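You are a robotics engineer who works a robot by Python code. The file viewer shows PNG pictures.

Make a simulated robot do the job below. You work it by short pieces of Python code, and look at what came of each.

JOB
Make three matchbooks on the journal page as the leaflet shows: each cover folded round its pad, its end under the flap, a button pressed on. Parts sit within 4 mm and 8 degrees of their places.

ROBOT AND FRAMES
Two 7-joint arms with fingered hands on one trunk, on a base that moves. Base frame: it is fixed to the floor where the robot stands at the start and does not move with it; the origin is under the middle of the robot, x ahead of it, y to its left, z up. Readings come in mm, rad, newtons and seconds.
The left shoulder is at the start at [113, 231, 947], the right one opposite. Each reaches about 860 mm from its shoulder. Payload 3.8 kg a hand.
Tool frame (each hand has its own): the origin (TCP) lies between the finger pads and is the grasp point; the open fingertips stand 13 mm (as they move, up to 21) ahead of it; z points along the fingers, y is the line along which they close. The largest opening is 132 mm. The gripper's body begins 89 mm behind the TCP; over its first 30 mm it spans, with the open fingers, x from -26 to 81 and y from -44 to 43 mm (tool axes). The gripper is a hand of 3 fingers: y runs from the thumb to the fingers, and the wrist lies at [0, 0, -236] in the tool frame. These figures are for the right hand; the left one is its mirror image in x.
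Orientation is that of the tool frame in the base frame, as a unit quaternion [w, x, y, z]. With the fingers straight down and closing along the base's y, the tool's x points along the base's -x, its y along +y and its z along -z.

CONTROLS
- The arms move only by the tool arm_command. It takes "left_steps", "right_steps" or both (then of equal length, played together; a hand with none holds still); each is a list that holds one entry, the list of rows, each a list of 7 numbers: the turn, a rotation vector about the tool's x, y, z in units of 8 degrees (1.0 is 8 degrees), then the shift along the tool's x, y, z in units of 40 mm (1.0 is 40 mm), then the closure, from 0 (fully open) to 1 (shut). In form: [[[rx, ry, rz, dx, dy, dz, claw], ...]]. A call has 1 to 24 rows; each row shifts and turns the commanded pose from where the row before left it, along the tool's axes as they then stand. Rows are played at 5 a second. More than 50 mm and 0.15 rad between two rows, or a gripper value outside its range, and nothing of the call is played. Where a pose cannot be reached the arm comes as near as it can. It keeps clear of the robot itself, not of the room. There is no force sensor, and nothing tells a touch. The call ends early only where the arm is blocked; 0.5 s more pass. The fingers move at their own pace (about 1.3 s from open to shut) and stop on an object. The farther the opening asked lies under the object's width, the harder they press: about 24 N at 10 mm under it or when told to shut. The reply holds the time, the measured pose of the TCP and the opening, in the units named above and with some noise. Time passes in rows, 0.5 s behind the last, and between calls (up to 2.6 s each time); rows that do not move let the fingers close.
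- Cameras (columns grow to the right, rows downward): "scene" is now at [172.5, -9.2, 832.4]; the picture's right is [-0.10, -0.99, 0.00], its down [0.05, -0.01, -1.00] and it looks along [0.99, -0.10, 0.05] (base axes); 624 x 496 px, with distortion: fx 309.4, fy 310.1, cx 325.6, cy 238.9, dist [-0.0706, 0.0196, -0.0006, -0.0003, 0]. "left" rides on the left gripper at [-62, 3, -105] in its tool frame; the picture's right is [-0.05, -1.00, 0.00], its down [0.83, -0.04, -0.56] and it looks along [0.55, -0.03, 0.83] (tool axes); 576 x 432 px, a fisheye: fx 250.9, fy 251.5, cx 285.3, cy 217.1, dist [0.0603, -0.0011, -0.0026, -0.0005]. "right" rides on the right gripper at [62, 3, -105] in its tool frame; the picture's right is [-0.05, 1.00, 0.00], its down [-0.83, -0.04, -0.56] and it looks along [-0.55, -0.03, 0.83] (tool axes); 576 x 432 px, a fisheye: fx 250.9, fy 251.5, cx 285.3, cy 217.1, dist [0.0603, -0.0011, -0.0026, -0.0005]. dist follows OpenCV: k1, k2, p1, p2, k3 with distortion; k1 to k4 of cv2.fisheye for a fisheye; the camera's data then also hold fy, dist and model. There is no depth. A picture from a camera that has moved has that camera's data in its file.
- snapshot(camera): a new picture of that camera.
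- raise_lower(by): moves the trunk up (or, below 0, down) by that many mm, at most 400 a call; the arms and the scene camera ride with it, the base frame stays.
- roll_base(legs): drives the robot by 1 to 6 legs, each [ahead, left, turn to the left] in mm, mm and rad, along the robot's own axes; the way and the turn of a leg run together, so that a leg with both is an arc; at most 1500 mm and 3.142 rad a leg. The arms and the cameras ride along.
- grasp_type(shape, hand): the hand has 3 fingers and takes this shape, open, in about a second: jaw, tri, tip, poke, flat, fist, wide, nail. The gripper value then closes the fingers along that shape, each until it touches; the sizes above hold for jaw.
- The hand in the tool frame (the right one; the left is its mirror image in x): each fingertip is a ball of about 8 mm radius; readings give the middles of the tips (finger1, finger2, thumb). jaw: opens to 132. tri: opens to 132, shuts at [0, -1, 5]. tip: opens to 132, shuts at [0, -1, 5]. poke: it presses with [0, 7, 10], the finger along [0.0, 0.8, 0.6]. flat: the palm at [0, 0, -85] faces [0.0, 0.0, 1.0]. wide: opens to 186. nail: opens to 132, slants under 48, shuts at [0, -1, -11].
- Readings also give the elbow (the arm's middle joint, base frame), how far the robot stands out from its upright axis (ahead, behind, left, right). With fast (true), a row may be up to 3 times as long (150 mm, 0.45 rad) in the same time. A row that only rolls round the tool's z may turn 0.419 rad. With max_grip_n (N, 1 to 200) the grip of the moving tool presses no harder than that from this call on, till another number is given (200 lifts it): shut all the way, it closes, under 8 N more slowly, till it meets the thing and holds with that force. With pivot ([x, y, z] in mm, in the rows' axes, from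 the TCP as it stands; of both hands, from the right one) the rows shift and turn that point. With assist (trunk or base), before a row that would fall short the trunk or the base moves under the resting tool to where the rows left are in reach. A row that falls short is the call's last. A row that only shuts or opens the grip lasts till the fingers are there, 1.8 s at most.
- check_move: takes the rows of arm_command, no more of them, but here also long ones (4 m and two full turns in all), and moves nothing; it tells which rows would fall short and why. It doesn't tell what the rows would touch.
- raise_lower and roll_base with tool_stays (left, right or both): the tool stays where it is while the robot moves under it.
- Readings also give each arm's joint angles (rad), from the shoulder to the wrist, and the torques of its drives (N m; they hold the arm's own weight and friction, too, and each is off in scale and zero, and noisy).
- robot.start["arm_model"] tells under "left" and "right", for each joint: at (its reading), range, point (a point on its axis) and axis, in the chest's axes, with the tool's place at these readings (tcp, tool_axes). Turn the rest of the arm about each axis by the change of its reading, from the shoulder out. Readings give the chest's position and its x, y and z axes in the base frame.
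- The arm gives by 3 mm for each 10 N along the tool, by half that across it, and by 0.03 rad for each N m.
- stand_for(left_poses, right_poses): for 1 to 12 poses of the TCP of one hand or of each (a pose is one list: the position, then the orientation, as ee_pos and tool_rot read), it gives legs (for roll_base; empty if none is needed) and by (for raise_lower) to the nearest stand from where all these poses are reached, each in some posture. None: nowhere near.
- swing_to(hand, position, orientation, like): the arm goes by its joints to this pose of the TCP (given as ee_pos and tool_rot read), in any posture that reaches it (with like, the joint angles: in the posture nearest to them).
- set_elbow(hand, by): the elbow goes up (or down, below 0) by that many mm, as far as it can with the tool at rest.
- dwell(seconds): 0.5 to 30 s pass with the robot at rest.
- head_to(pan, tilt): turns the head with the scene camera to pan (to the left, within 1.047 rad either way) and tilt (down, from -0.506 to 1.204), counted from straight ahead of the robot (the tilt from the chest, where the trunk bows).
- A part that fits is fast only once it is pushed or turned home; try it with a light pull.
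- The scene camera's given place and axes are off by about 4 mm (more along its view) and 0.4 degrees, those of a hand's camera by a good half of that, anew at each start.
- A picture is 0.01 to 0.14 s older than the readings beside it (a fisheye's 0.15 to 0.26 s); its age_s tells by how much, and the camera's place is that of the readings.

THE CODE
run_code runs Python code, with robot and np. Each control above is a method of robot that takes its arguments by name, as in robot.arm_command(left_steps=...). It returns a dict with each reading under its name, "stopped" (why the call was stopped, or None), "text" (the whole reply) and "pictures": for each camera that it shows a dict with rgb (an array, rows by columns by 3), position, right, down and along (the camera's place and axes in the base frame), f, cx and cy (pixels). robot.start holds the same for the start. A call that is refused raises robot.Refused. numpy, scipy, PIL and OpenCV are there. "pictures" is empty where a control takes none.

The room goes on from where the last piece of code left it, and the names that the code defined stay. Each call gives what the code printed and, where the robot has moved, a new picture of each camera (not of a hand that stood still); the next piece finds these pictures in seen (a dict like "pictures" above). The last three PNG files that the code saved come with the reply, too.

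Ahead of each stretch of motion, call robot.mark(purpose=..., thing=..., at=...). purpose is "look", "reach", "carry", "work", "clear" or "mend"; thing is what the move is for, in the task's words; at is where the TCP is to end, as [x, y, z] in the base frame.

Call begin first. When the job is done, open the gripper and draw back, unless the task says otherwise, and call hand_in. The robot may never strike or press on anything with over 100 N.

Request:
begin()

```text
The code runs in /workdir/runs/start0.
time: 0.0
left_ee_pos: [455.8, 179.6, 1033.2]
left_tool_rot: [0.0, -0.001, 1.0, 0.0]
left_opening: 131.7
left_shape: jaw
left_fingertips: [[-12.4, 73.8, 5.1], [12.2, 73.8, 4.6], [-0.3, -75.0, 4.5]]
left_joint angles: [2.843, 1.243, -1.401, 1.602, -0.942, 2.011, -0.459]
left_joint torques: [10.93, -0.39, 5.39, -2.82, 0.01, 0.0, -0.08]
left_elbow: [319.5, 401.7, 1125.7]
right_ee_pos: [492.5, -187.4, 1038.9]
right_tool_rot: [0.0, 0.001, 1.0, 0.0]
right_opening: 132.0
right_shape: jaw
right_fingertips: [[12.5, 74.1, 4.7], [-11.5, 74.4, 4.7], [0.2, -75.3, 3.9]]
right_joint angles: [2.873, 1.196, -1.499, 1.445, 2.154, -2.011, -0.6]
right_joint torques: [11.82, -1.77, 5.6, -1.13, -0.17, -0.02, 0.1]
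right_elbow: [325.6, -390.6, 1134.0]
trunk travel left (down, up): [-225.0, 257.0]
robot x, y, heading: [-1.5, 0.0, -0.003]
stands out: [544.0, 301.0, 471.0, 457.0]
chest position: [69.8, 0.1, 932.6]
chest axes: [[0.8015, 0.0, -0.598], [0.0, 1.0, 0.0], [0.598, 0.0, 0.8015]]
head pan, tilt: [-0.103, -0.054]
at 0 s; pictures: scene, right, left
```

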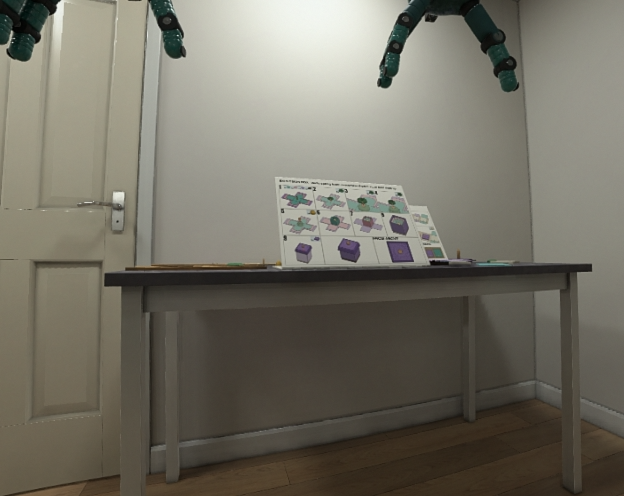

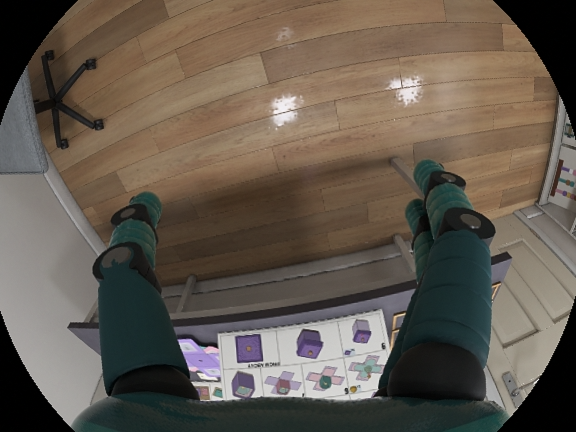

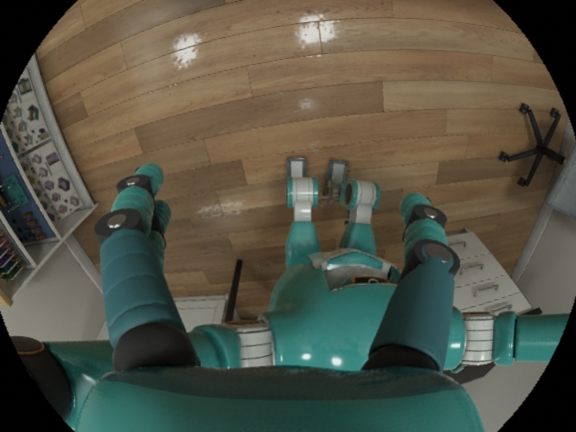

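```python
import numpy as np, cv2, json
from PIL import Image
s=robot.start
for k,v in s.items():
    if k=='pictures':
        for c,p in v.items():
            print(c,{a:(b if a!='rgb' else b.shape) for a,b in p.items()})
    elif k!='text': print(k,v)
im=s['pictures']['scene']['rgb']
Image.fromarray(im[160:300,240:540]).resize((1500,700),Image.LANCZOS).save('a.png')
print([m for m in dir(robot) if not m.startswith('_')])
```

```text
stopped None
time 0.0
left_ee_pos [455.8, 179.6, 1033.2]
left_tool_rot [0.0, -0.001, 1.0, 0.0]
left_opening 131.7
left_shape jaw
left_fingertips [[-12.4, 73.8, 5.1], [12.2, 73.8, 4.6], [-0.3, -75.0, 4.5]]
left_joint angles [2.843, 1.243, -1.401, 1.602, -0.942, 2.011, -0.459]
left_joint torques [10.93, -0.39, 5.39, -2.82, 0.01, 0.0, -0.08]
left_elbow [319.5, 401.7, 1125.7]
right_ee_pos [492.5, -187.4, 1038.9]
right_tool_rot [0.0, 0.001, 1.0, 0.0]
right_opening 132.0
right_shape jaw
right_fingertips [[12.5, 74.1, 4.7], [-11.5, 74.4, 4.7], [0.2, -75.3, 3.9]]
right_joint angles [2.873, 1.196, -1.499, 1.445, 2.154, -2.011, -0.6]
right_joint torques [11.82, -1.77, 5.6, -1.13, -0.17, -0.02, 0.1]
right_elbow [325.6, -390.6, 1134.0]
trunk travel left (down, up) [-225.0, 257.0]
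robot x, y, heading [-1.5, 0.0, -0.003]
stands out [544.0, 301.0, 471.0, 457.0]
chest position [69.8, 0.1, 932.6]
chest axes [[0.8015, 0.0, -0.598], [0.0, 1.0, 0.0], [0.598, 0.0, 0.8015]]
head pan, tilt [-0.103, -0.054]
scene {'position': array([172.5,  -9.2, 832.4]), 'right': array([-0.1026, -0.9947,  0.    ]), 'down': array([ 0.0541, -0.0056, -0.9985]), 'along': array([ 0.9932, -0.1025,  0.0544]), 'f': 309.4, 'cx': 325.6, 'cy': 238.9, 'fy': 310.1, 'dist': array([-0.0706,  0.0196, -0.0006, -0.0003,  0.    ]), 'model': 'radial', 'age_s': 0.083, 'rgb': (496, 624, 3)}
right {'position': array([ 429.8, -183. , 1143.8]), 'right': array([0.0534, 0.9986, 0.0024]), 'down': array([ 0.8305, -0.0458,  0.5552]), 'along': array([ 0.5544, -0.0276, -0.8317]), 'f': 250.9, 'cx': 285.3, 'cy': 217.1, 'fy': 251.5, 'dist': array([ 0.0603, -0.0011, -0.0026, -0.0005]), 'model': 'fisheye', 'age_s': 0.183, 'rgb': (432, 576, 3)}
left {'position': array([ 521. ,  181. , 1137.4]), 'right': array([ 5.320e-02, -9.985e-01, -4.000e-04]), 'down': array([-0.8293, -0.0443,  0.5569]), 'along': array([-0.5562, -0.0293, -0.8305]), 'f': 250.9, 'cx': 285.3, 'cy': 217.1, 'fy': 251.5, 'dist': array([ 0.0603, -0.0011, -0.0026, -0.0005]), 'model': 'fisheye', 'age_s': 0.175, 'rgb': (432, 576, 3)}
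arm_model {'left': {'at': [2.84366, 1.2425, -1.40063, 1.60151, -0.9423, 2.00992, -0.4585], 'range': [[-1.15192, 2.96706], [-0.40143, 2.56563], [-2.56563, 2.56563], [0.03491, 2.51327], [-2.86234, 2.86234], [-2.00713, 2.00713], [-3.00197, 3.00197]], 'point': [[20.0, 173.9, 0.0], [26.0, 231.1, 38.1], [42.7, 289.8, 113.2], [83.8, 403.3, 306.1], [95.3, 343.2, 384.9], [108.8, 179.0, 502.3], [141.7, 179.0, 458.3]], 'axis': [[0.0, -0.9553, -0.2955], [-0.9559, -0.0868, 0.2805], [-0.1726, -0.6068, -0.7759], [0.9823, -0.0483, -0.1808], [-0.0669, 0.8116, -0.5803], [0.7188, 0.4426, 0.5361], [-0.5979, 0.0, 0.8016]], 'slides': [False, False, False, False, False, False, False], 'tcp': [250.2, 179.0, 312.9], 'tool_axes': [[-0.8016, -0.0001, -0.5979], [0.0, 1.0, -0.0001], [0.5979, 0.0, -0.8016]]}, 'right': {'at': [2.87316, 1.19503, -1.49854, 1.44461, 2.15356, -2.0101, -0.60092], 'range': [[-1.15192, 2.96706], [-0.40143, 2.56563], [-2.56563, 2.56563], [0.03491, 2.51327], [-2.86234, 2.86234], [-2.00713, 2.00713], [-3.00197, 3.00197]], 'point': [[20.0, -173.9, 0.0], [25.4, -231.1, 38.3], [41.5, -285.9, 116.3], [83.0, -389.6, 314.7], [102.2, -338.3, 398.0], [133.9, -187.4, 529.1], [166.8, -187.4, 485.0]], 'axis': [[0.0, -0.9553, 0.2955], [0.9642, -0.0784, -0.2534], [0.1659, -0.5672, 0.8067], [-0.9766, 0.019, 0.2142], [0.1566, 0.7455, 0.6479], [0.6605, -0.5668, 0.4925], [0.598, 0.0005, -0.8015]], 'slides': [False, False, False, False, False, False, False], 'tcp': [275.3, -187.3, 339.7], 'tool_axes': [[-0.8015, 0.0017, -0.598], [0.001, 1.0, 0.0014], [0.598, 0.0005, -0.8015]]}}
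['Refused', 'start']
at 0 s; pictures: a.png
```

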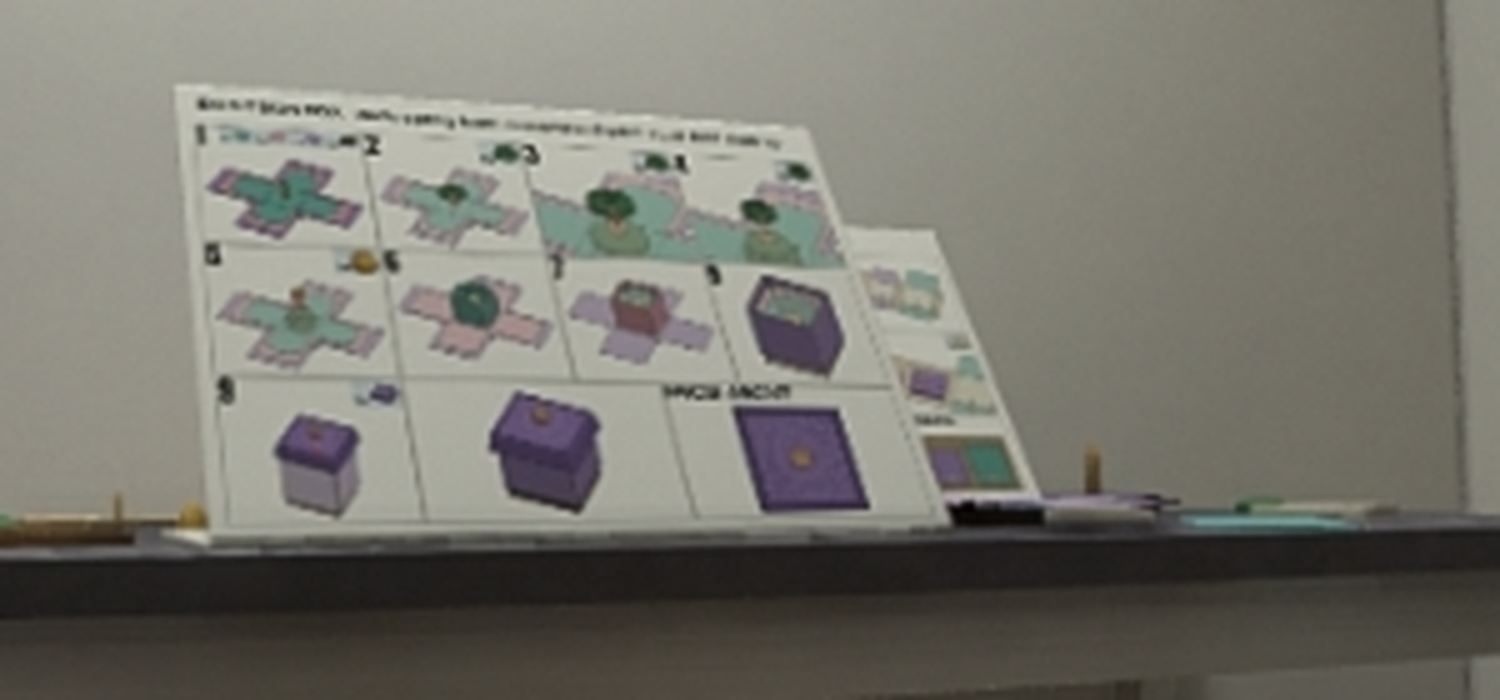

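```python
robot.mark(purpose="look", thing="journal page and leaflet", at=[492,-187,1290])
r=robot.raise_lower(by=255)
print(r['text'])
r=robot.head_to(pan=-0.1,tilt=0.3)
print(r['text'])
```

```text
time: 4.3
left_ee_pos: [458.2, 180.2, 1286.5]
left_tool_rot: [-0.001, -0.001, 1.0, 0.0]
left_opening: 131.7
left_shape: jaw
left_fingertips: [[-12.4, 73.8, 5.1], [12.2, 73.8, 4.6], [-0.3, -75.0, 4.5]]
left_joint angles: [2.183, 0.988, -1.304, 1.244, -1.101, 2.012, -0.716]
left_joint torques: [13.81, 3.48, 5.89, -1.6, 0.06, 0.08, 0.0]
left_elbow: [265.6, 359.1, 1383.4]
right_ee_pos: [492.1, -187.3, 1292.5]
right_tool_rot: [-0.001, 0.002, 1.0, 0.0]
right_opening: 132.0
right_shape: jaw
right_fingertips: [[12.5, 74.1, 4.7], [-11.5, 74.4, 4.7], [0.2, -75.3, 3.9]]
right_joint angles: [2.227, 0.904, -1.419, 1.019, 2.019, -2.007, -0.885]
right_joint torques: [15.38, 2.43, 5.02, -0.35, -0.15, -0.1, 0.12]
right_elbow: [271.2, -332.5, 1392.1]
trunk travel left (down, up): [-480.0, 2.0]
robot x, y, heading: [-1.4, 0.0, -0.003]
stands out: [545.0, 280.0, 428.0, 403.0]
chest position: [-14.9, -0.1, 1182.2]
chest axes: [[0.9911, 0.0, -0.1329], [0.0, 1.0, 0.0], [0.1329, 0.0, 0.9911]]
head pan, tilt: [-0.103, 0.002]
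time: 5.5
left_ee_pos: [457.6, 179.4, 1286.1]
left_tool_rot: [0.0, -0.001, 1.0, 0.0]
left_opening: 131.7
left_shape: jaw
left_fingertips: [[-12.4, 73.8, 5.1], [12.2, 73.8, 4.6], [-0.3, -75.0, 4.5]]
left_joint angles: [2.185, 0.988, -1.304, 1.246, -1.101, 2.012, -0.716]
left_joint torques: [13.75, 3.05, 5.45, -1.92, 0.05, -0.01, -0.08]
left_elbow: [265.6, 359.1, 1383.4]
right_ee_pos: [492.4, -187.9, 1292.8]
right_tool_rot: [0.0, 0.002, 1.0, 0.0]
right_opening: 132.0
right_shape: jaw
right_fingertips: [[12.5, 74.1, 4.7], [-11.5, 74.4, 4.7], [0.2, -75.3, 3.9]]
right_joint angles: [2.229, 0.906, -1.417, 1.019, 2.019, -2.009, -0.883]
right_joint torques: [15.32, 2.26, 5.13, -0.33, -0.18, -0.01, 0.1]
right_elbow: [271.2, -332.5, 1392.1]
trunk travel left (down, up): [-480.0, 2.0]
robot x, y, heading: [-1.5, 0.0, -0.003]
stands out: [545.0, 280.0, 428.0, 403.0]
chest position: [-15.2, -0.1, 1182.2]
chest axes: [[0.9912, 0.0, -0.1325], [0.0, 1.0, 0.0], [0.1325, 0.0, 0.9912]]
head pan, tilt: [-0.098, 0.3]
at 5 s; pictures: scene, right, left
```

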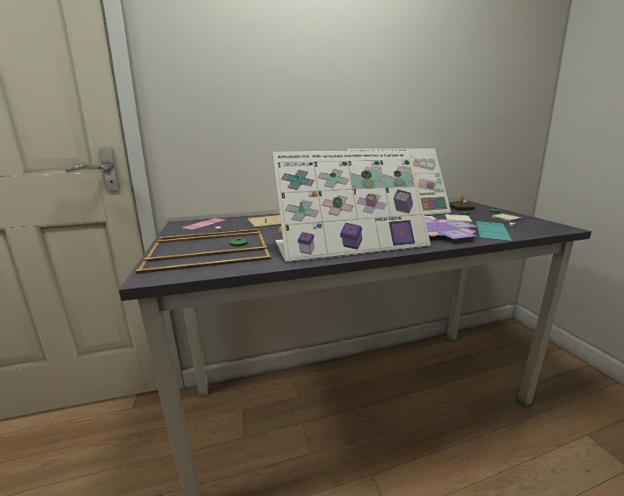

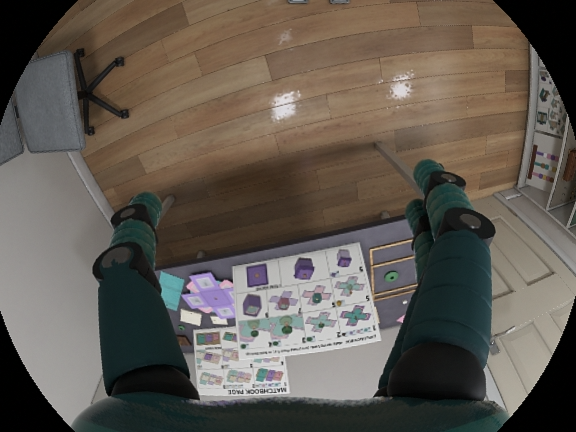

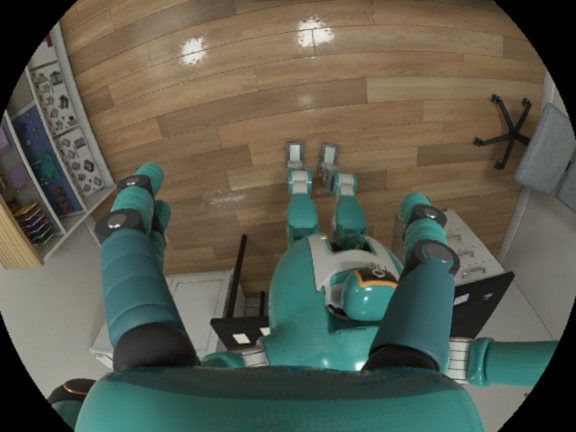

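```python
for c,p in seen.items(): print(c,{a:(b if a!='rgb' else b.shape) for a,b in p.items()})
def crop(im,box,sc,name,rot=False):
    x0,y0,x1,y1=box
    I=Image.fromarray(im[y0:y1,x0:x1]).resize((int((x1-x0)*sc),int((y1-y0)*sc)),Image.BICUBIC)
    if rot: I=I.rotate(180)
    I.save(name)
crop(seen['scene']['rgb'],(110,130,610,320),3,'a.png')
crop(seen['right']['rgb'],(140,200,440,410),5,'b.png',True)
```

```text
scene {'position': array([ 202.2,   -9.3, 1085.5]), 'right': array([-0.0984, -0.9951,  0.    ]), 'down': array([-0.2948,  0.0291, -0.9551]), 'along': array([ 0.9505, -0.094 , -0.2962]), 'f': 309.4, 'cx': 325.6, 'cy': 238.9, 'fy': 310.1, 'dist': array([-0.0706,  0.0196, -0.0006, -0.0003,  0.    ]), 'model': 'radial', 'age_s': 0.078, 'rgb': (496, 624, 3)}
right {'position': array([ 429.6, -184.1, 1399. ]), 'right': array([ 5.550e-02,  9.985e-01, -3.000e-04]), 'down': array([ 0.8302, -0.046 ,  0.5556]), 'along': array([ 0.5547, -0.0312, -0.8314]), 'f': 250.9, 'cx': 285.3, 'cy': 217.1, 'fy': 251.5, 'dist': array([ 0.0603, -0.0011, -0.0026, -0.0005]), 'model': 'fisheye', 'age_s': 0.211, 'rgb': (432, 576, 3)}
left {'position': array([ 520.1,  182.1, 1393.1]), 'right': array([ 5.390e-02, -9.985e-01, -6.000e-04]), 'down': array([-0.8297, -0.0451,  0.5565]), 'along': array([-0.5557, -0.0294, -0.8309]), 'f': 250.9, 'cx': 285.3, 'cy': 217.1, 'fy': 251.5, 'dist': array([ 0.0603, -0.0011, -0.0026, -0.0005]), 'model': 'fisheye', 'age_s': 0.17, 'rgb': (432, 576, 3)}
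at 5 s; pictures: a.png, b.png
```

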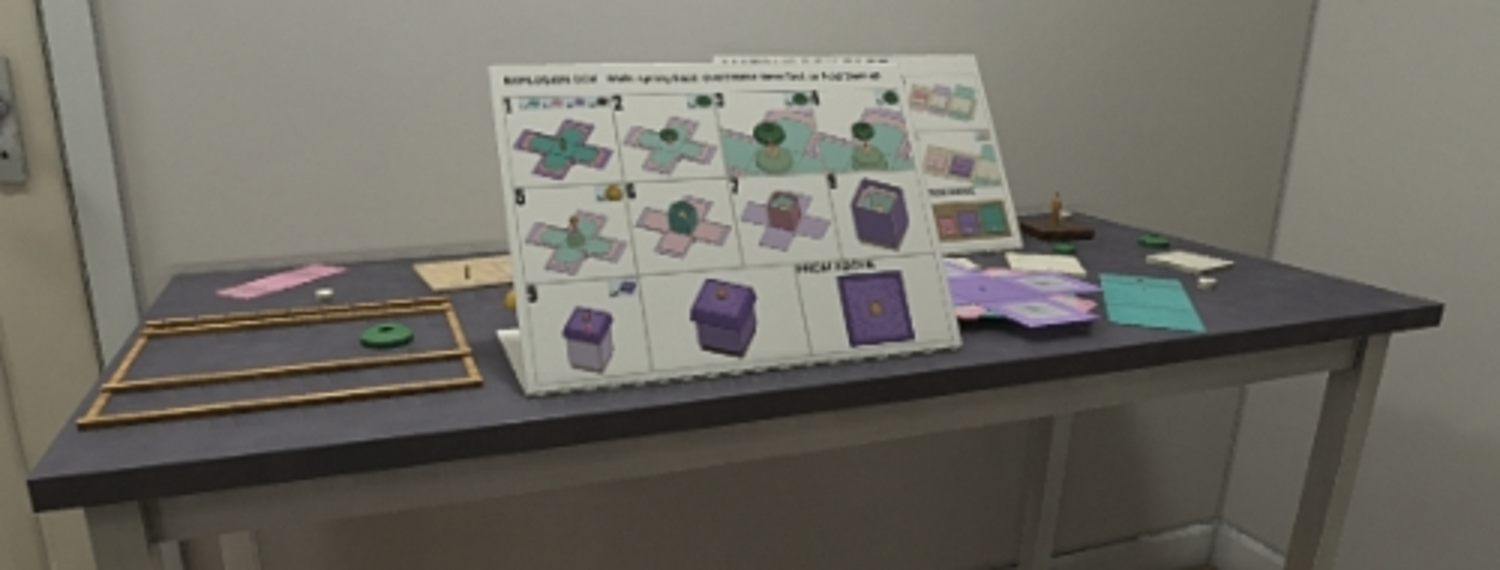

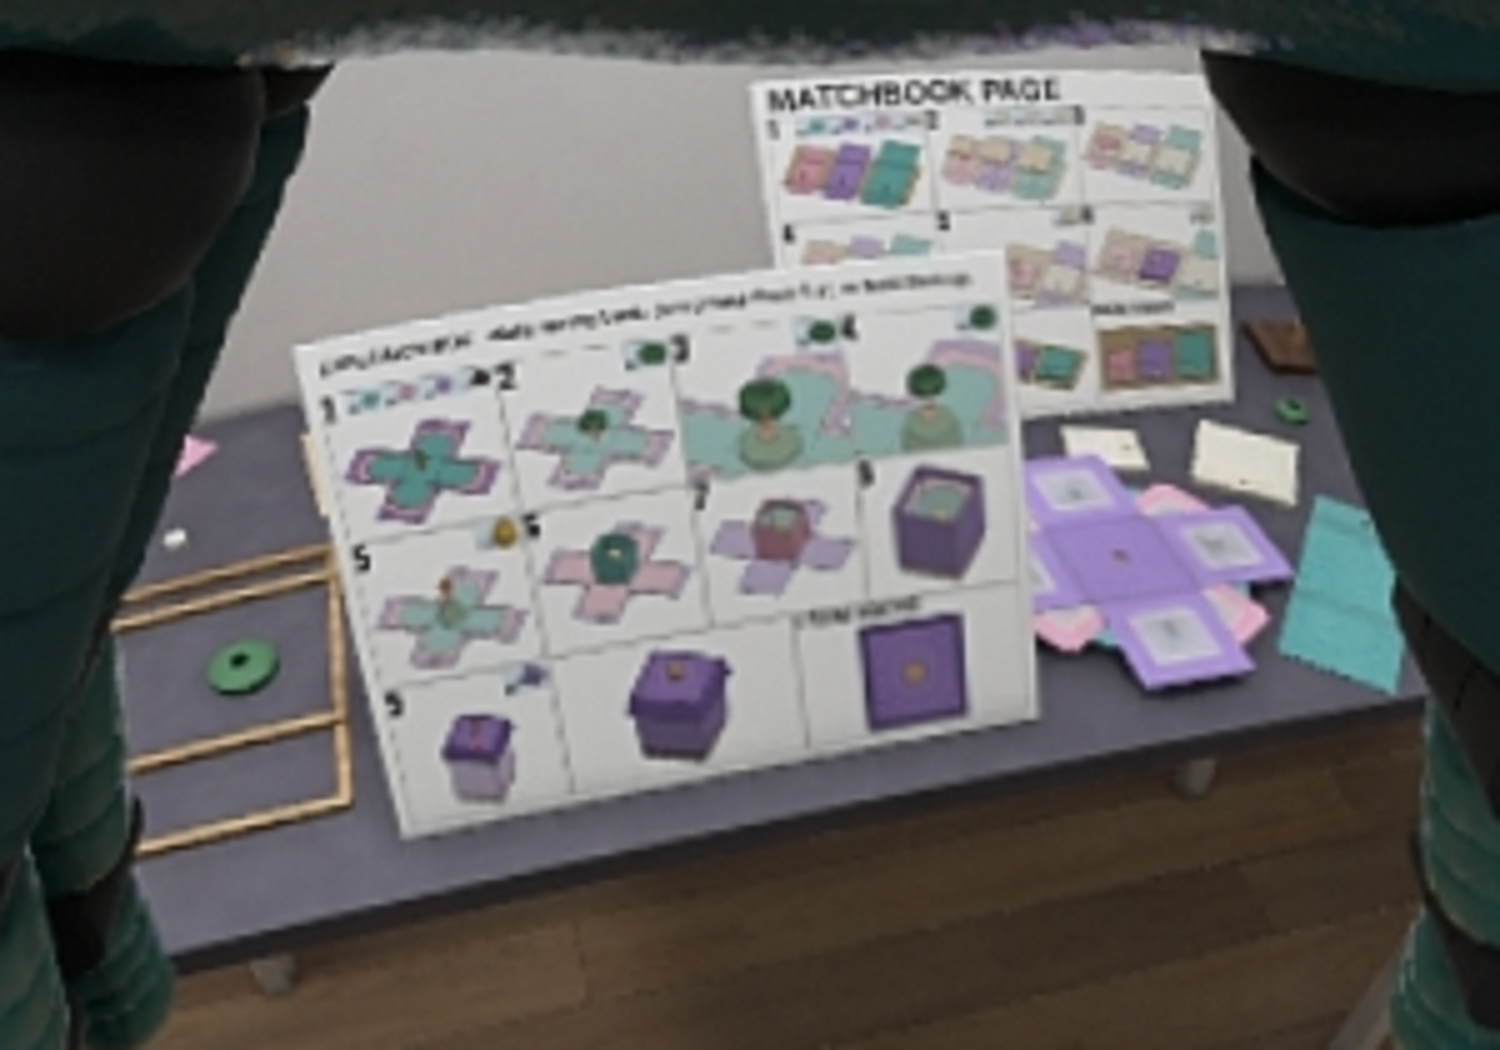

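```python
from scipy.spatial.transform import Rotation as Rot
np.set_printoptions(precision=3,suppress=True,linewidth=150)
def camR(p): 
    M=np.stack([p['right'],p['down'],p['along']],1).astype(float)
    u,_,vt=np.linalg.svd(M); return u@vt
def Kof(p): return np.array([[p['f'],0,p['cx']],[0,p['fy'],p['cy']],[0,0,1.]])
def ray(p,uv):
    uv=np.array(uv,float).reshape(-1,1,2)
    if p['model']=='fisheye':
        x=(uv[:,0,0]-p['cx'])/p['f']; y=(uv[:,0,1]-p['cy'])/p['fy']
        td=np.hypot(x,y)+1e-12; t=td.copy(); k=p['dist']
        for i in range(20):
            f=t*(1+k[0]*t**2+k[1]*t**4+k[2]*t**6+k[3]*t**8)-td
            df=1+3*k[0]*t**2+5*k[1]*t**4+7*k[2]*t**6+9*k[3]*t**8
            t-=f/df
        d=np.stack([np.sin(t)*x/td,np.sin(t)*y/td,np.cos(t)],1)
    else:
        n=cv2.undistortPointsIter(uv,Kof(p),np.array(p['dist'],float),None,None,(3,50,1e-9))[:,0]
        d=np.c_[n,np.ones(len(n))]; d/=np.linalg.norm(d,axis=1)[:,None]
    d=d@camR(p).T
    return d[0] if len(d)==1 else d
def proj(p,X):
    X=np.array(X,float); sh=X.shape[:-1]; c=(X.reshape(-1,3)-p['position'])@camR(p); k=p['dist']
    if p['model']=='fisheye':
        r=np.hypot(c[:,0],c[:,1])+1e-12; t=np.arctan2(r,c[:,2])
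        td=t*(1+k[0]*t**2+k[1]*t**4+k[2]*t**6+k[3]*t**8)
        x=td*c[:,0]/r; y=td*c[:,1]/r
        x[t>1.6]=1e3
    else:
        z=np.where(c[:,2]>1,c[:,2],1e-3); a=c[:,0]/z; b=c[:,1]/z; r2=a*a+b*b
        g=1+k[0]*r2+k[1]*r2**2+k[4]*r2**3
        x=a*g+2*k[2]*a*b+k[3]*(r2+2*a*a); y=b*g+k[2]*(r2+2*b*b)+2*k[3]*a*b
    return np.stack([x*p['f']+p['cx'],y*p['fy']+p['cy']],1).reshape(sh+(2,))
def onz(p,uv,z):
    d=np.atleast_2d(ray(p,uv)); t=(z-p['position'][2])/d[:,2]; X=p['position']+d*t[:,None]
    return X[0] if len(X)==1 else X
def tri(obs):
    A=np.zeros((3,3)); b=np.zeros(3)
    for p,uv in obs:
        d=ray(p,uv); M=np.eye(3)-np.outer(d,d); A+=M; b+=M@p['position']
    X=np.linalg.solve(A,b)
    return X,[np.round(proj(p,X)-uv,1) for p,uv in obs]
def ortho(p,xr,yr,z,sc,name=None,grid=50):
    # top view: up = +x, left = +y
    xs=np.arange(xr[1],xr[0],-1/sc); ys=np.arange(yr[1],yr[0],-1/sc)
    X=np.stack(list(np.meshgrid(xs,ys,indexing='ij'))+[np.full((len(xs),len(ys)),z)],-1)
    uv=proj(p,X).astype(np.float32)
    im=cv2.remap(p['rgb'],uv[...,0],uv[...,1],cv2.INTER_CUBIC)
    if grid:
        im=im.copy()
        for x in np.arange(np.ceil(xr[0]/grid)*grid,xr[1],grid):
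            v=int((xr[1]-x)*sc); cv2.line(im,(0,v),(12,v),(255,255,0),1); cv2.putText(im,str(int(x)),(14,v+4),0,0.4,(255,255,0),1)
            for y in np.arange(np.ceil(yr[0]/grid)*grid,yr[1],grid):
                u=int((yr[1]-y)*sc); cv2.drawMarker(im,(u,v),(255,255,0),0,5,1)
        for y in np.arange(np.ceil(yr[0]/grid)*grid,yr[1],grid):
            u=int((yr[1]-y)*sc); cv2.line(im,(u,0),(u,12),(255,255,0),1); cv2.putText(im,str(int(y)),(u-14,24),0,0.4,(255,255,0),1)
    if name: Image.fromarray(im).save(name)
    return im
S0=robot.start['pictures']['scene']; S1=seen['scene']; R1=seen['right']; R0=robot.start['pictures']['right']
P={'S0':S0,'S1':S1,'R0':R0,'R1':R1}
for n,a,b in [('tabFL',(104.5,273),(119.5,290.3)),('tabFR',(591,264),(590.5,231.3)),('leafTL',(274.7,176.5),(272.7,151.6)),('leafTR',(401.5,185.2),(410,150.7)),('leafBL',(282,266),(285.5,261)),('leafBR',(429.5,264.8),(430,245.3)),('l2TR',(427,205.5),(435,148)),('l2BR',(448.5,259.5),(450.3,212))]:
    print(n,tri([(S0,a),(S1,b)]))
```

```text
tabFL (array([808.745, 363.993, 797.172]), [array([0.3, 0. ]), array([-0.3,  0.1])])
tabFR (array([ 1112.794, -1043.332,   800.44 ]), [array([-0.2,  0. ]), array([0.2, 0. ])])
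leafTL (array([1077.055,   48.013, 1064.29 ]), [array([-0.1, -0. ]), array([ 0.1, -0. ])])
leafTR (array([1149.042, -362.997, 1065.062]), [array([ 0.1, -0. ]), array([-0.1,  0. ])])
leafBL (array([919.688,  18.762, 808.009]), [array([-0.1, -0. ]), array([ 0.1, -0. ])])
leafBR (array([1005.713, -390.094,  806.629]), [array([ 0.1, -0. ]), array([-0.1, -0. ])])
l2TR (array([1558.96 , -633.327, 1068.901]), [array([-0.4,  0. ]), array([ 0.4, -0. ])])
l2BR (array([1389.174, -647.756,  816.051]), [array([-0.3,  0. ]), array([0.3, 0. ])])
at 5 s; pictures: none, as the robot has not moved
```

```python
ortho(S1,(750,1900),(-1150,500),800,0.9,'a.png',100)
ortho(R1,(750,1900),(-1150,500),800,0.9,'b.png',100)
print(onz(S1,[(168.5,221),(471,200.5)],800))
```

```text
[[1412.448  487.819  800.   ]
 [1726.803 -938.279  800.   ]]
at 5 s; pictures: a.png, b.png
```

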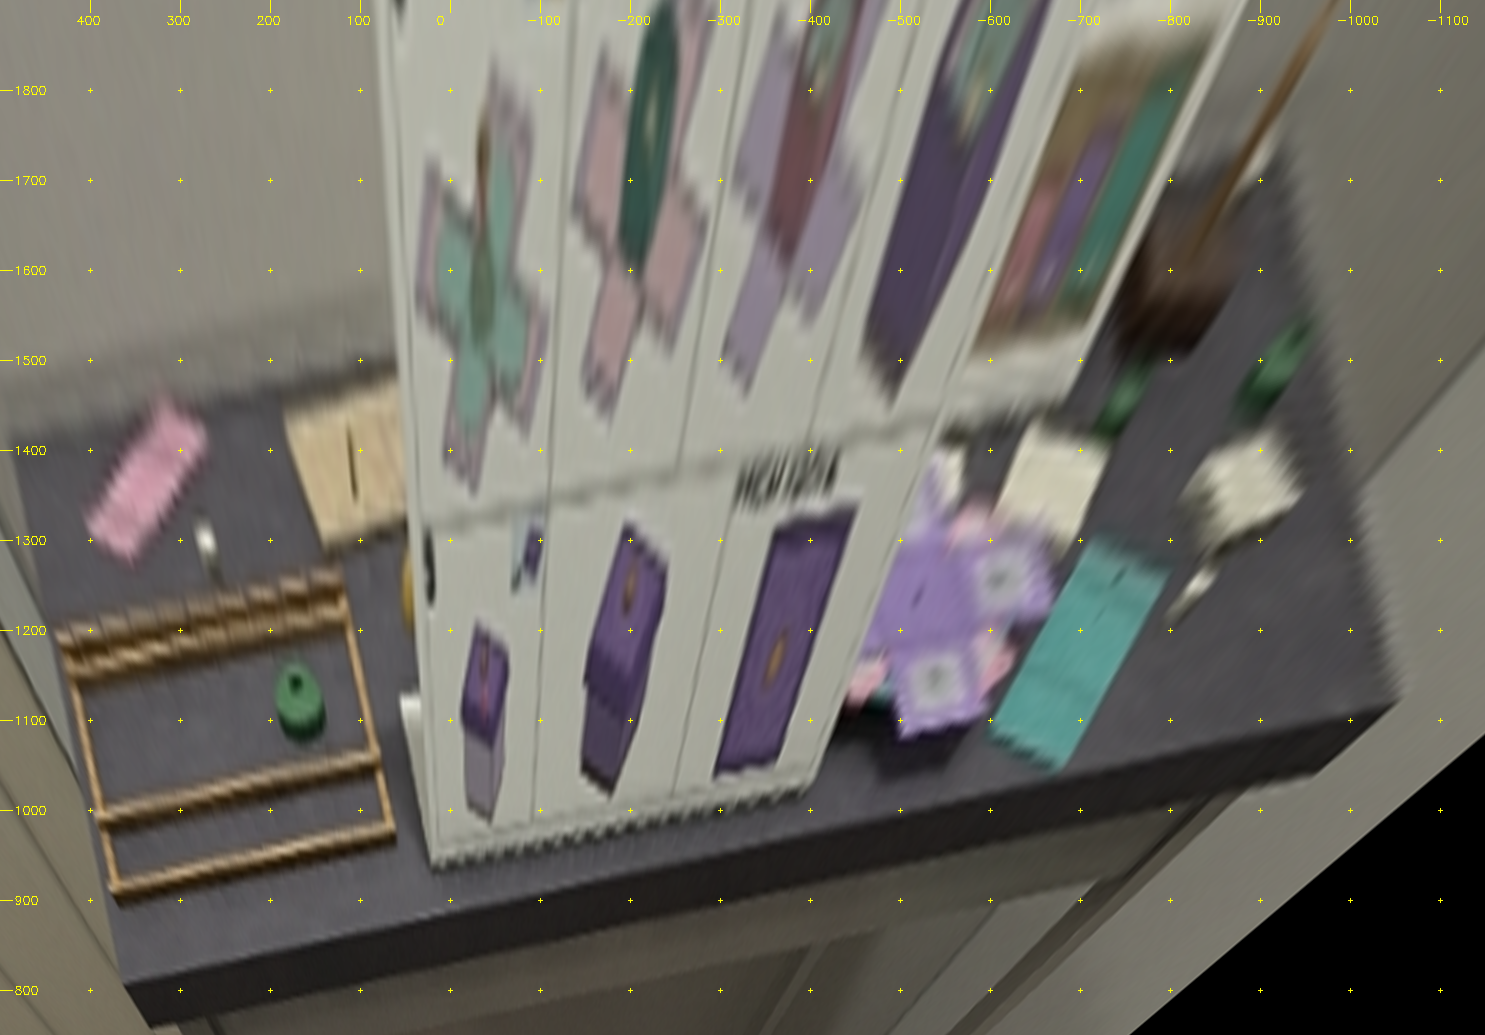

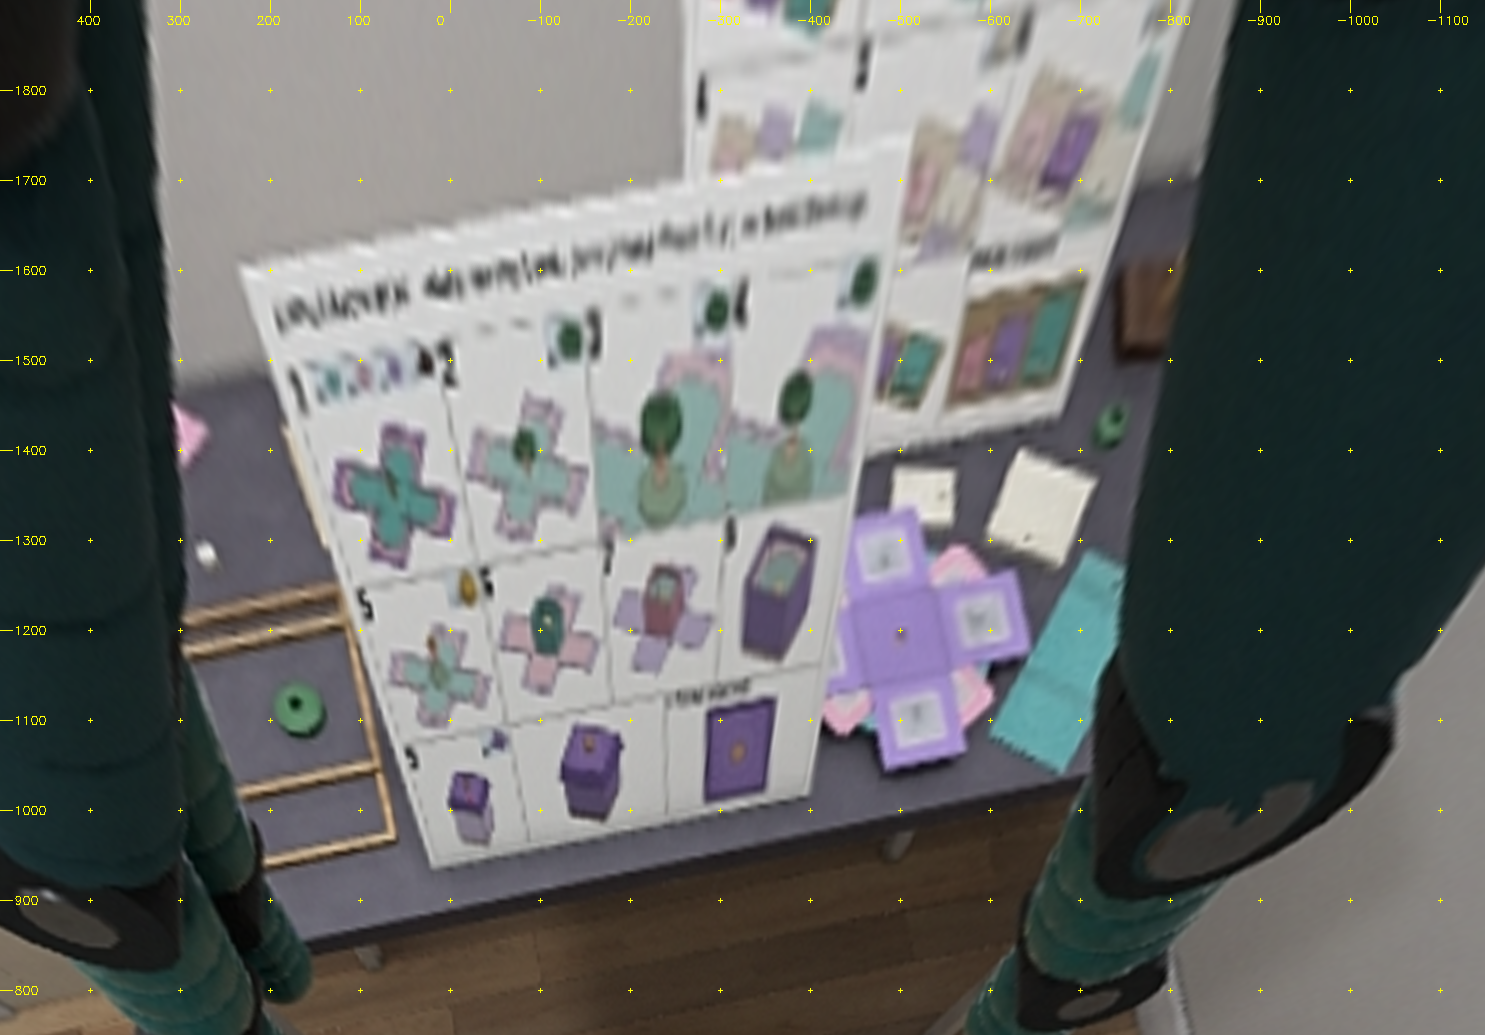

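```python
L0=robot.start['pictures']['left']; L1=seen['left']
P['L0']=L0;P['L1']=L1
crop(L1['rgb'],(180,120,576,400),3.5,'a.png',True)
crop(L0['rgb'],(180,120,576,400),3.5,'b.png',True)
TO=np.array([808.7,364.0]); ang=np.arctan2(1112.8-808.7,1043.3+364); print(np.degrees(ang))
TU=np.array([np.cos(ang),np.sin(ang)]); TV=np.array([-np.sin(ang),np.cos(ang)])
def tb(X):
    X=np.array(X,float); o=X.copy(); d=X[...,:2]-TO; o[...,0]=d@TU; o[...,1]=d@TV; return o
def bt(X):
    X=np.array(X,float); o=X.copy(); o[...,:2]=TO+X[...,:1]*TU+X[...,1:2]*TV; return o
print('wall',tb(onz(S1,[(183,389),(350,354),(515,320),(620,372),(3,420),(150,394)],0)))
print('legs',tb(onz(S1,[(527,405),(453,340),(202,395)],0)))
print('corners',tb(onz(S1,[(168.5,221),(471,200.5),(590.5,231.3)],800)))
```

```text
12.193425400864138
wall [[  612.018    50.489     0.   ]
 [  620.144  -791.49      0.   ]
 [  582.202 -1939.39      0.   ]
 [   26.125 -2035.522     0.   ]
 [  634.363   763.925     0.   ]
 [  620.402   194.704     0.   ]]
legs [[   35.969 -1398.402     0.   ]
 [  542.639 -1407.712     0.   ]
 [  548.486   -37.42      0.   ]]
corners [[  616.279    -6.494   800.   ]
 [  622.333 -1466.814   800.   ]
 [    1.401 -1441.194   800.   ]]
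at 5 s; pictures: a.png, b.png
```

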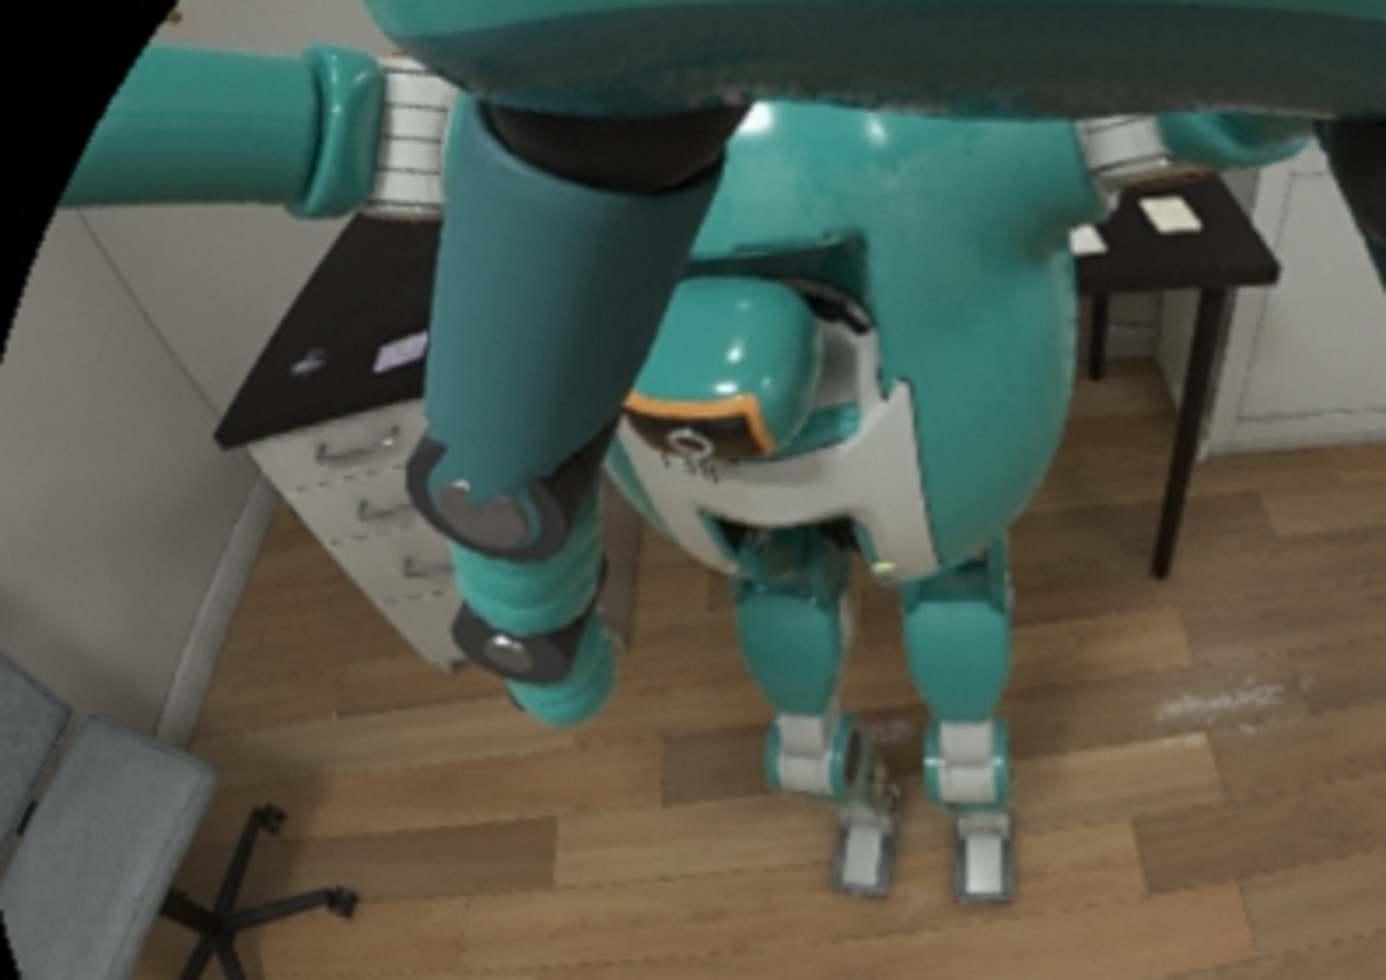

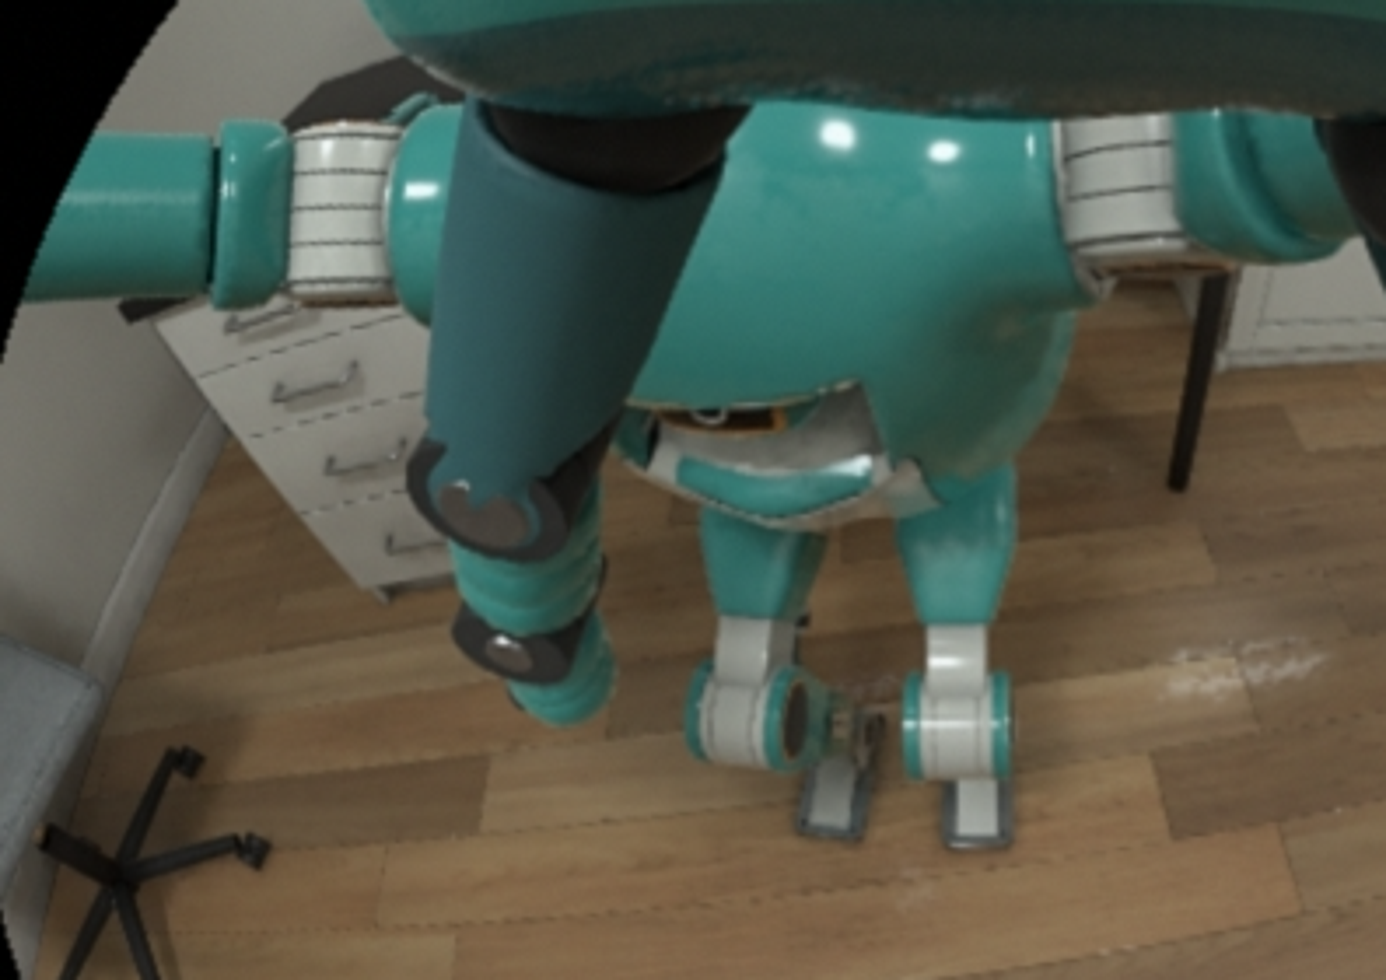

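```python
def ony(p,uv,y):
    d=ray(p,uv); t=(y-p['position'][1])/d[1]; return p['position']+d*t
f=lambda a,b:(576-a/3.5-.5,400-b/3.5-.5)
for n,q in [('band bottom',(760,525)),('band top',(725,462)),('cam',(690,442)),('head top front',(690,402)),('chest notch',(720,258))]:
    print(n,ony(L1,f(*q),0))
print('feet',onz(L1,[f(862,893),f(985,900)],10))
for q,y in [((805,795),-90),((965,810),90),((890,580),100),((740,572),-100)]: print(ony(L1,f(*q),y))
print('low')
for n,q in [('band bottom',(770,528)),('band top',(760,505)),('cam',(708,415)),('chest notch',(720,402))]:
    print(n,ony(L0,f(*q),0))
for q,y in [((745,765),-90),((958,778),90)]: print(ony(L0,f(*q),y))
ortho(L1,(-1700,300),(-1300,1300),780,0.55,'a.png',200)
```

```text
band bottom [166.518   0.    980.809]
band top [ 182.836    0.    1053.787]
cam [ 211.431    0.    1096.937]
head top front [ 197.629    0.    1111.797]
chest notch [ 115.701    0.    1144.898]
feet [[106.451 -90.329  10.   ]
 [103.981 110.912  10.   ]]
[121.212 -90.    442.117]
[ 65.87   90.    294.605]
[ 239.253  100.    1023.599]
[  42.076 -100.     768.211]
low
band bottom [156.693  -0.    710.521]
band top [160.045   0.    736.611]
cam [186.219   0.    836.527]
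chest notch [168.293   0.    829.918]
[189.97  -90.    410.721]
[ 88.347  90.    190.263]
at 5 s; pictures: a.png
```

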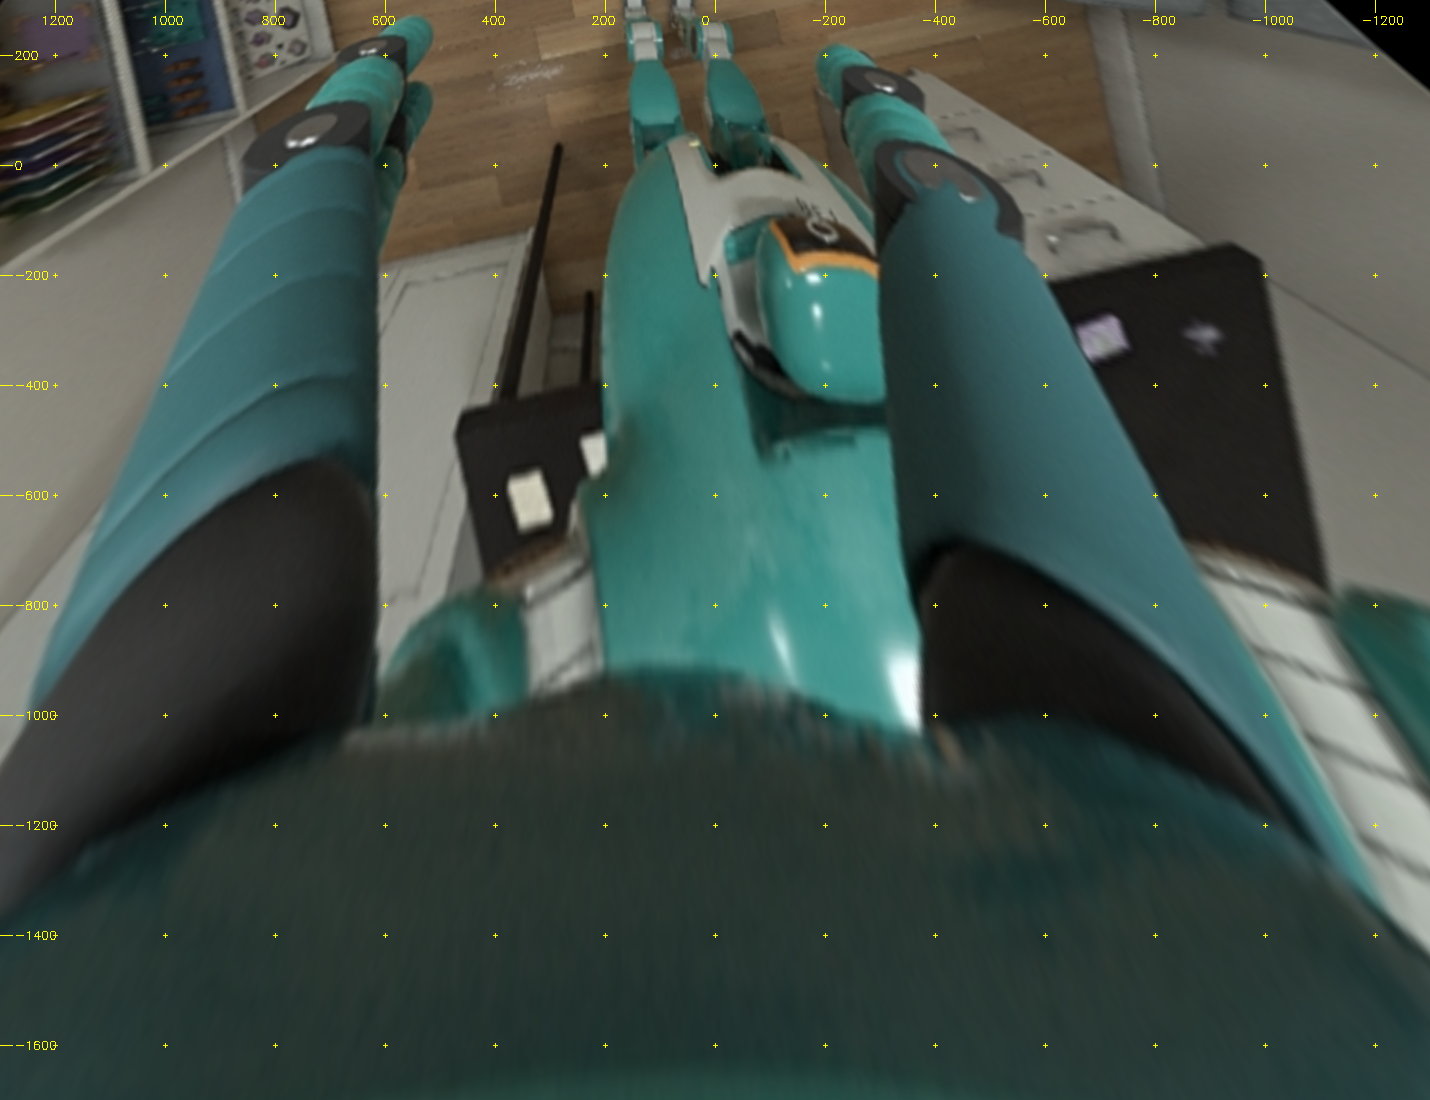

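```python
last=r
def pose_base(): return np.array(last['robot x, y, heading'],float)
def leg_to(u,v,hd_rel,cur=None):
    cur=pose_base() if cur is None else cur
    T=bt([u,v]); th=ang+hd_rel-cur[2]; th=(th+np.pi)%(2*np.pi)-np.pi
    c,s=np.cos(cur[2]),np.sin(cur[2]); d=np.array([[c,s],[-s,c]])@(T-cur[:2])
    if abs(th)>1e-4:
        V=np.array([[np.sin(th),-(1-np.cos(th))],[1-np.cos(th),np.sin(th)]])/th; d=np.linalg.solve(V,d)
    return [float(d[0]),float(d[1]),float(th)], np.array([T[0],T[1],ang+hd_rel])
def brief(r):
    b=r['robot x, y, heading']
    print('t',r['time'],'stopped',r['stopped'],'base uv',tb(b[:2]).round(1),'hd',round(np.degrees(b[2]-ang),1),'chest z',r['chest position'][2],'out',r['stands out'])
    for h in('left','right'):
        print(' ',h,'tcp',tb(r[h+'_ee_pos']).round(1),'open',r[h+'_opening'],r[h+'_shape'],'q',r[h+'_joint angles'],'elbow',tb(r[h+'_elbow']).round(0))
lg,_=leg_to(-340,-420,0); print(lg)
robot.mark(purpose="look", thing="journal page and leaflet", at=[float(x) for x in bt([152,-607,1292])])
last=robot.roll_base(legs=[lg]); brief(last)
```

```text
[552.1439269431926, -177.36017144219116, 0.21581542034138845]
t 9.2 stopped None base uv [-337.4 -422.2] hd -0.4 chest z 1182.6 out [545.0, 280.0, 428.0, 403.0]
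  left tcp [ 119.1 -245.  1287.6] open 131.7 jaw q [2.185, 0.988, -1.304, 1.246, -1.101, 2.012, -0.716] elbow [ -74.  -62. 1382.]
  right tcp [ 154.2 -612.6 1294.4] open 132.0 jaw q [2.229, 0.906, -1.417, 1.021, 2.019, -2.009, -0.883] elbow [ -71. -757. 1391.]
at 9 s; pictures: scene, right, left
```

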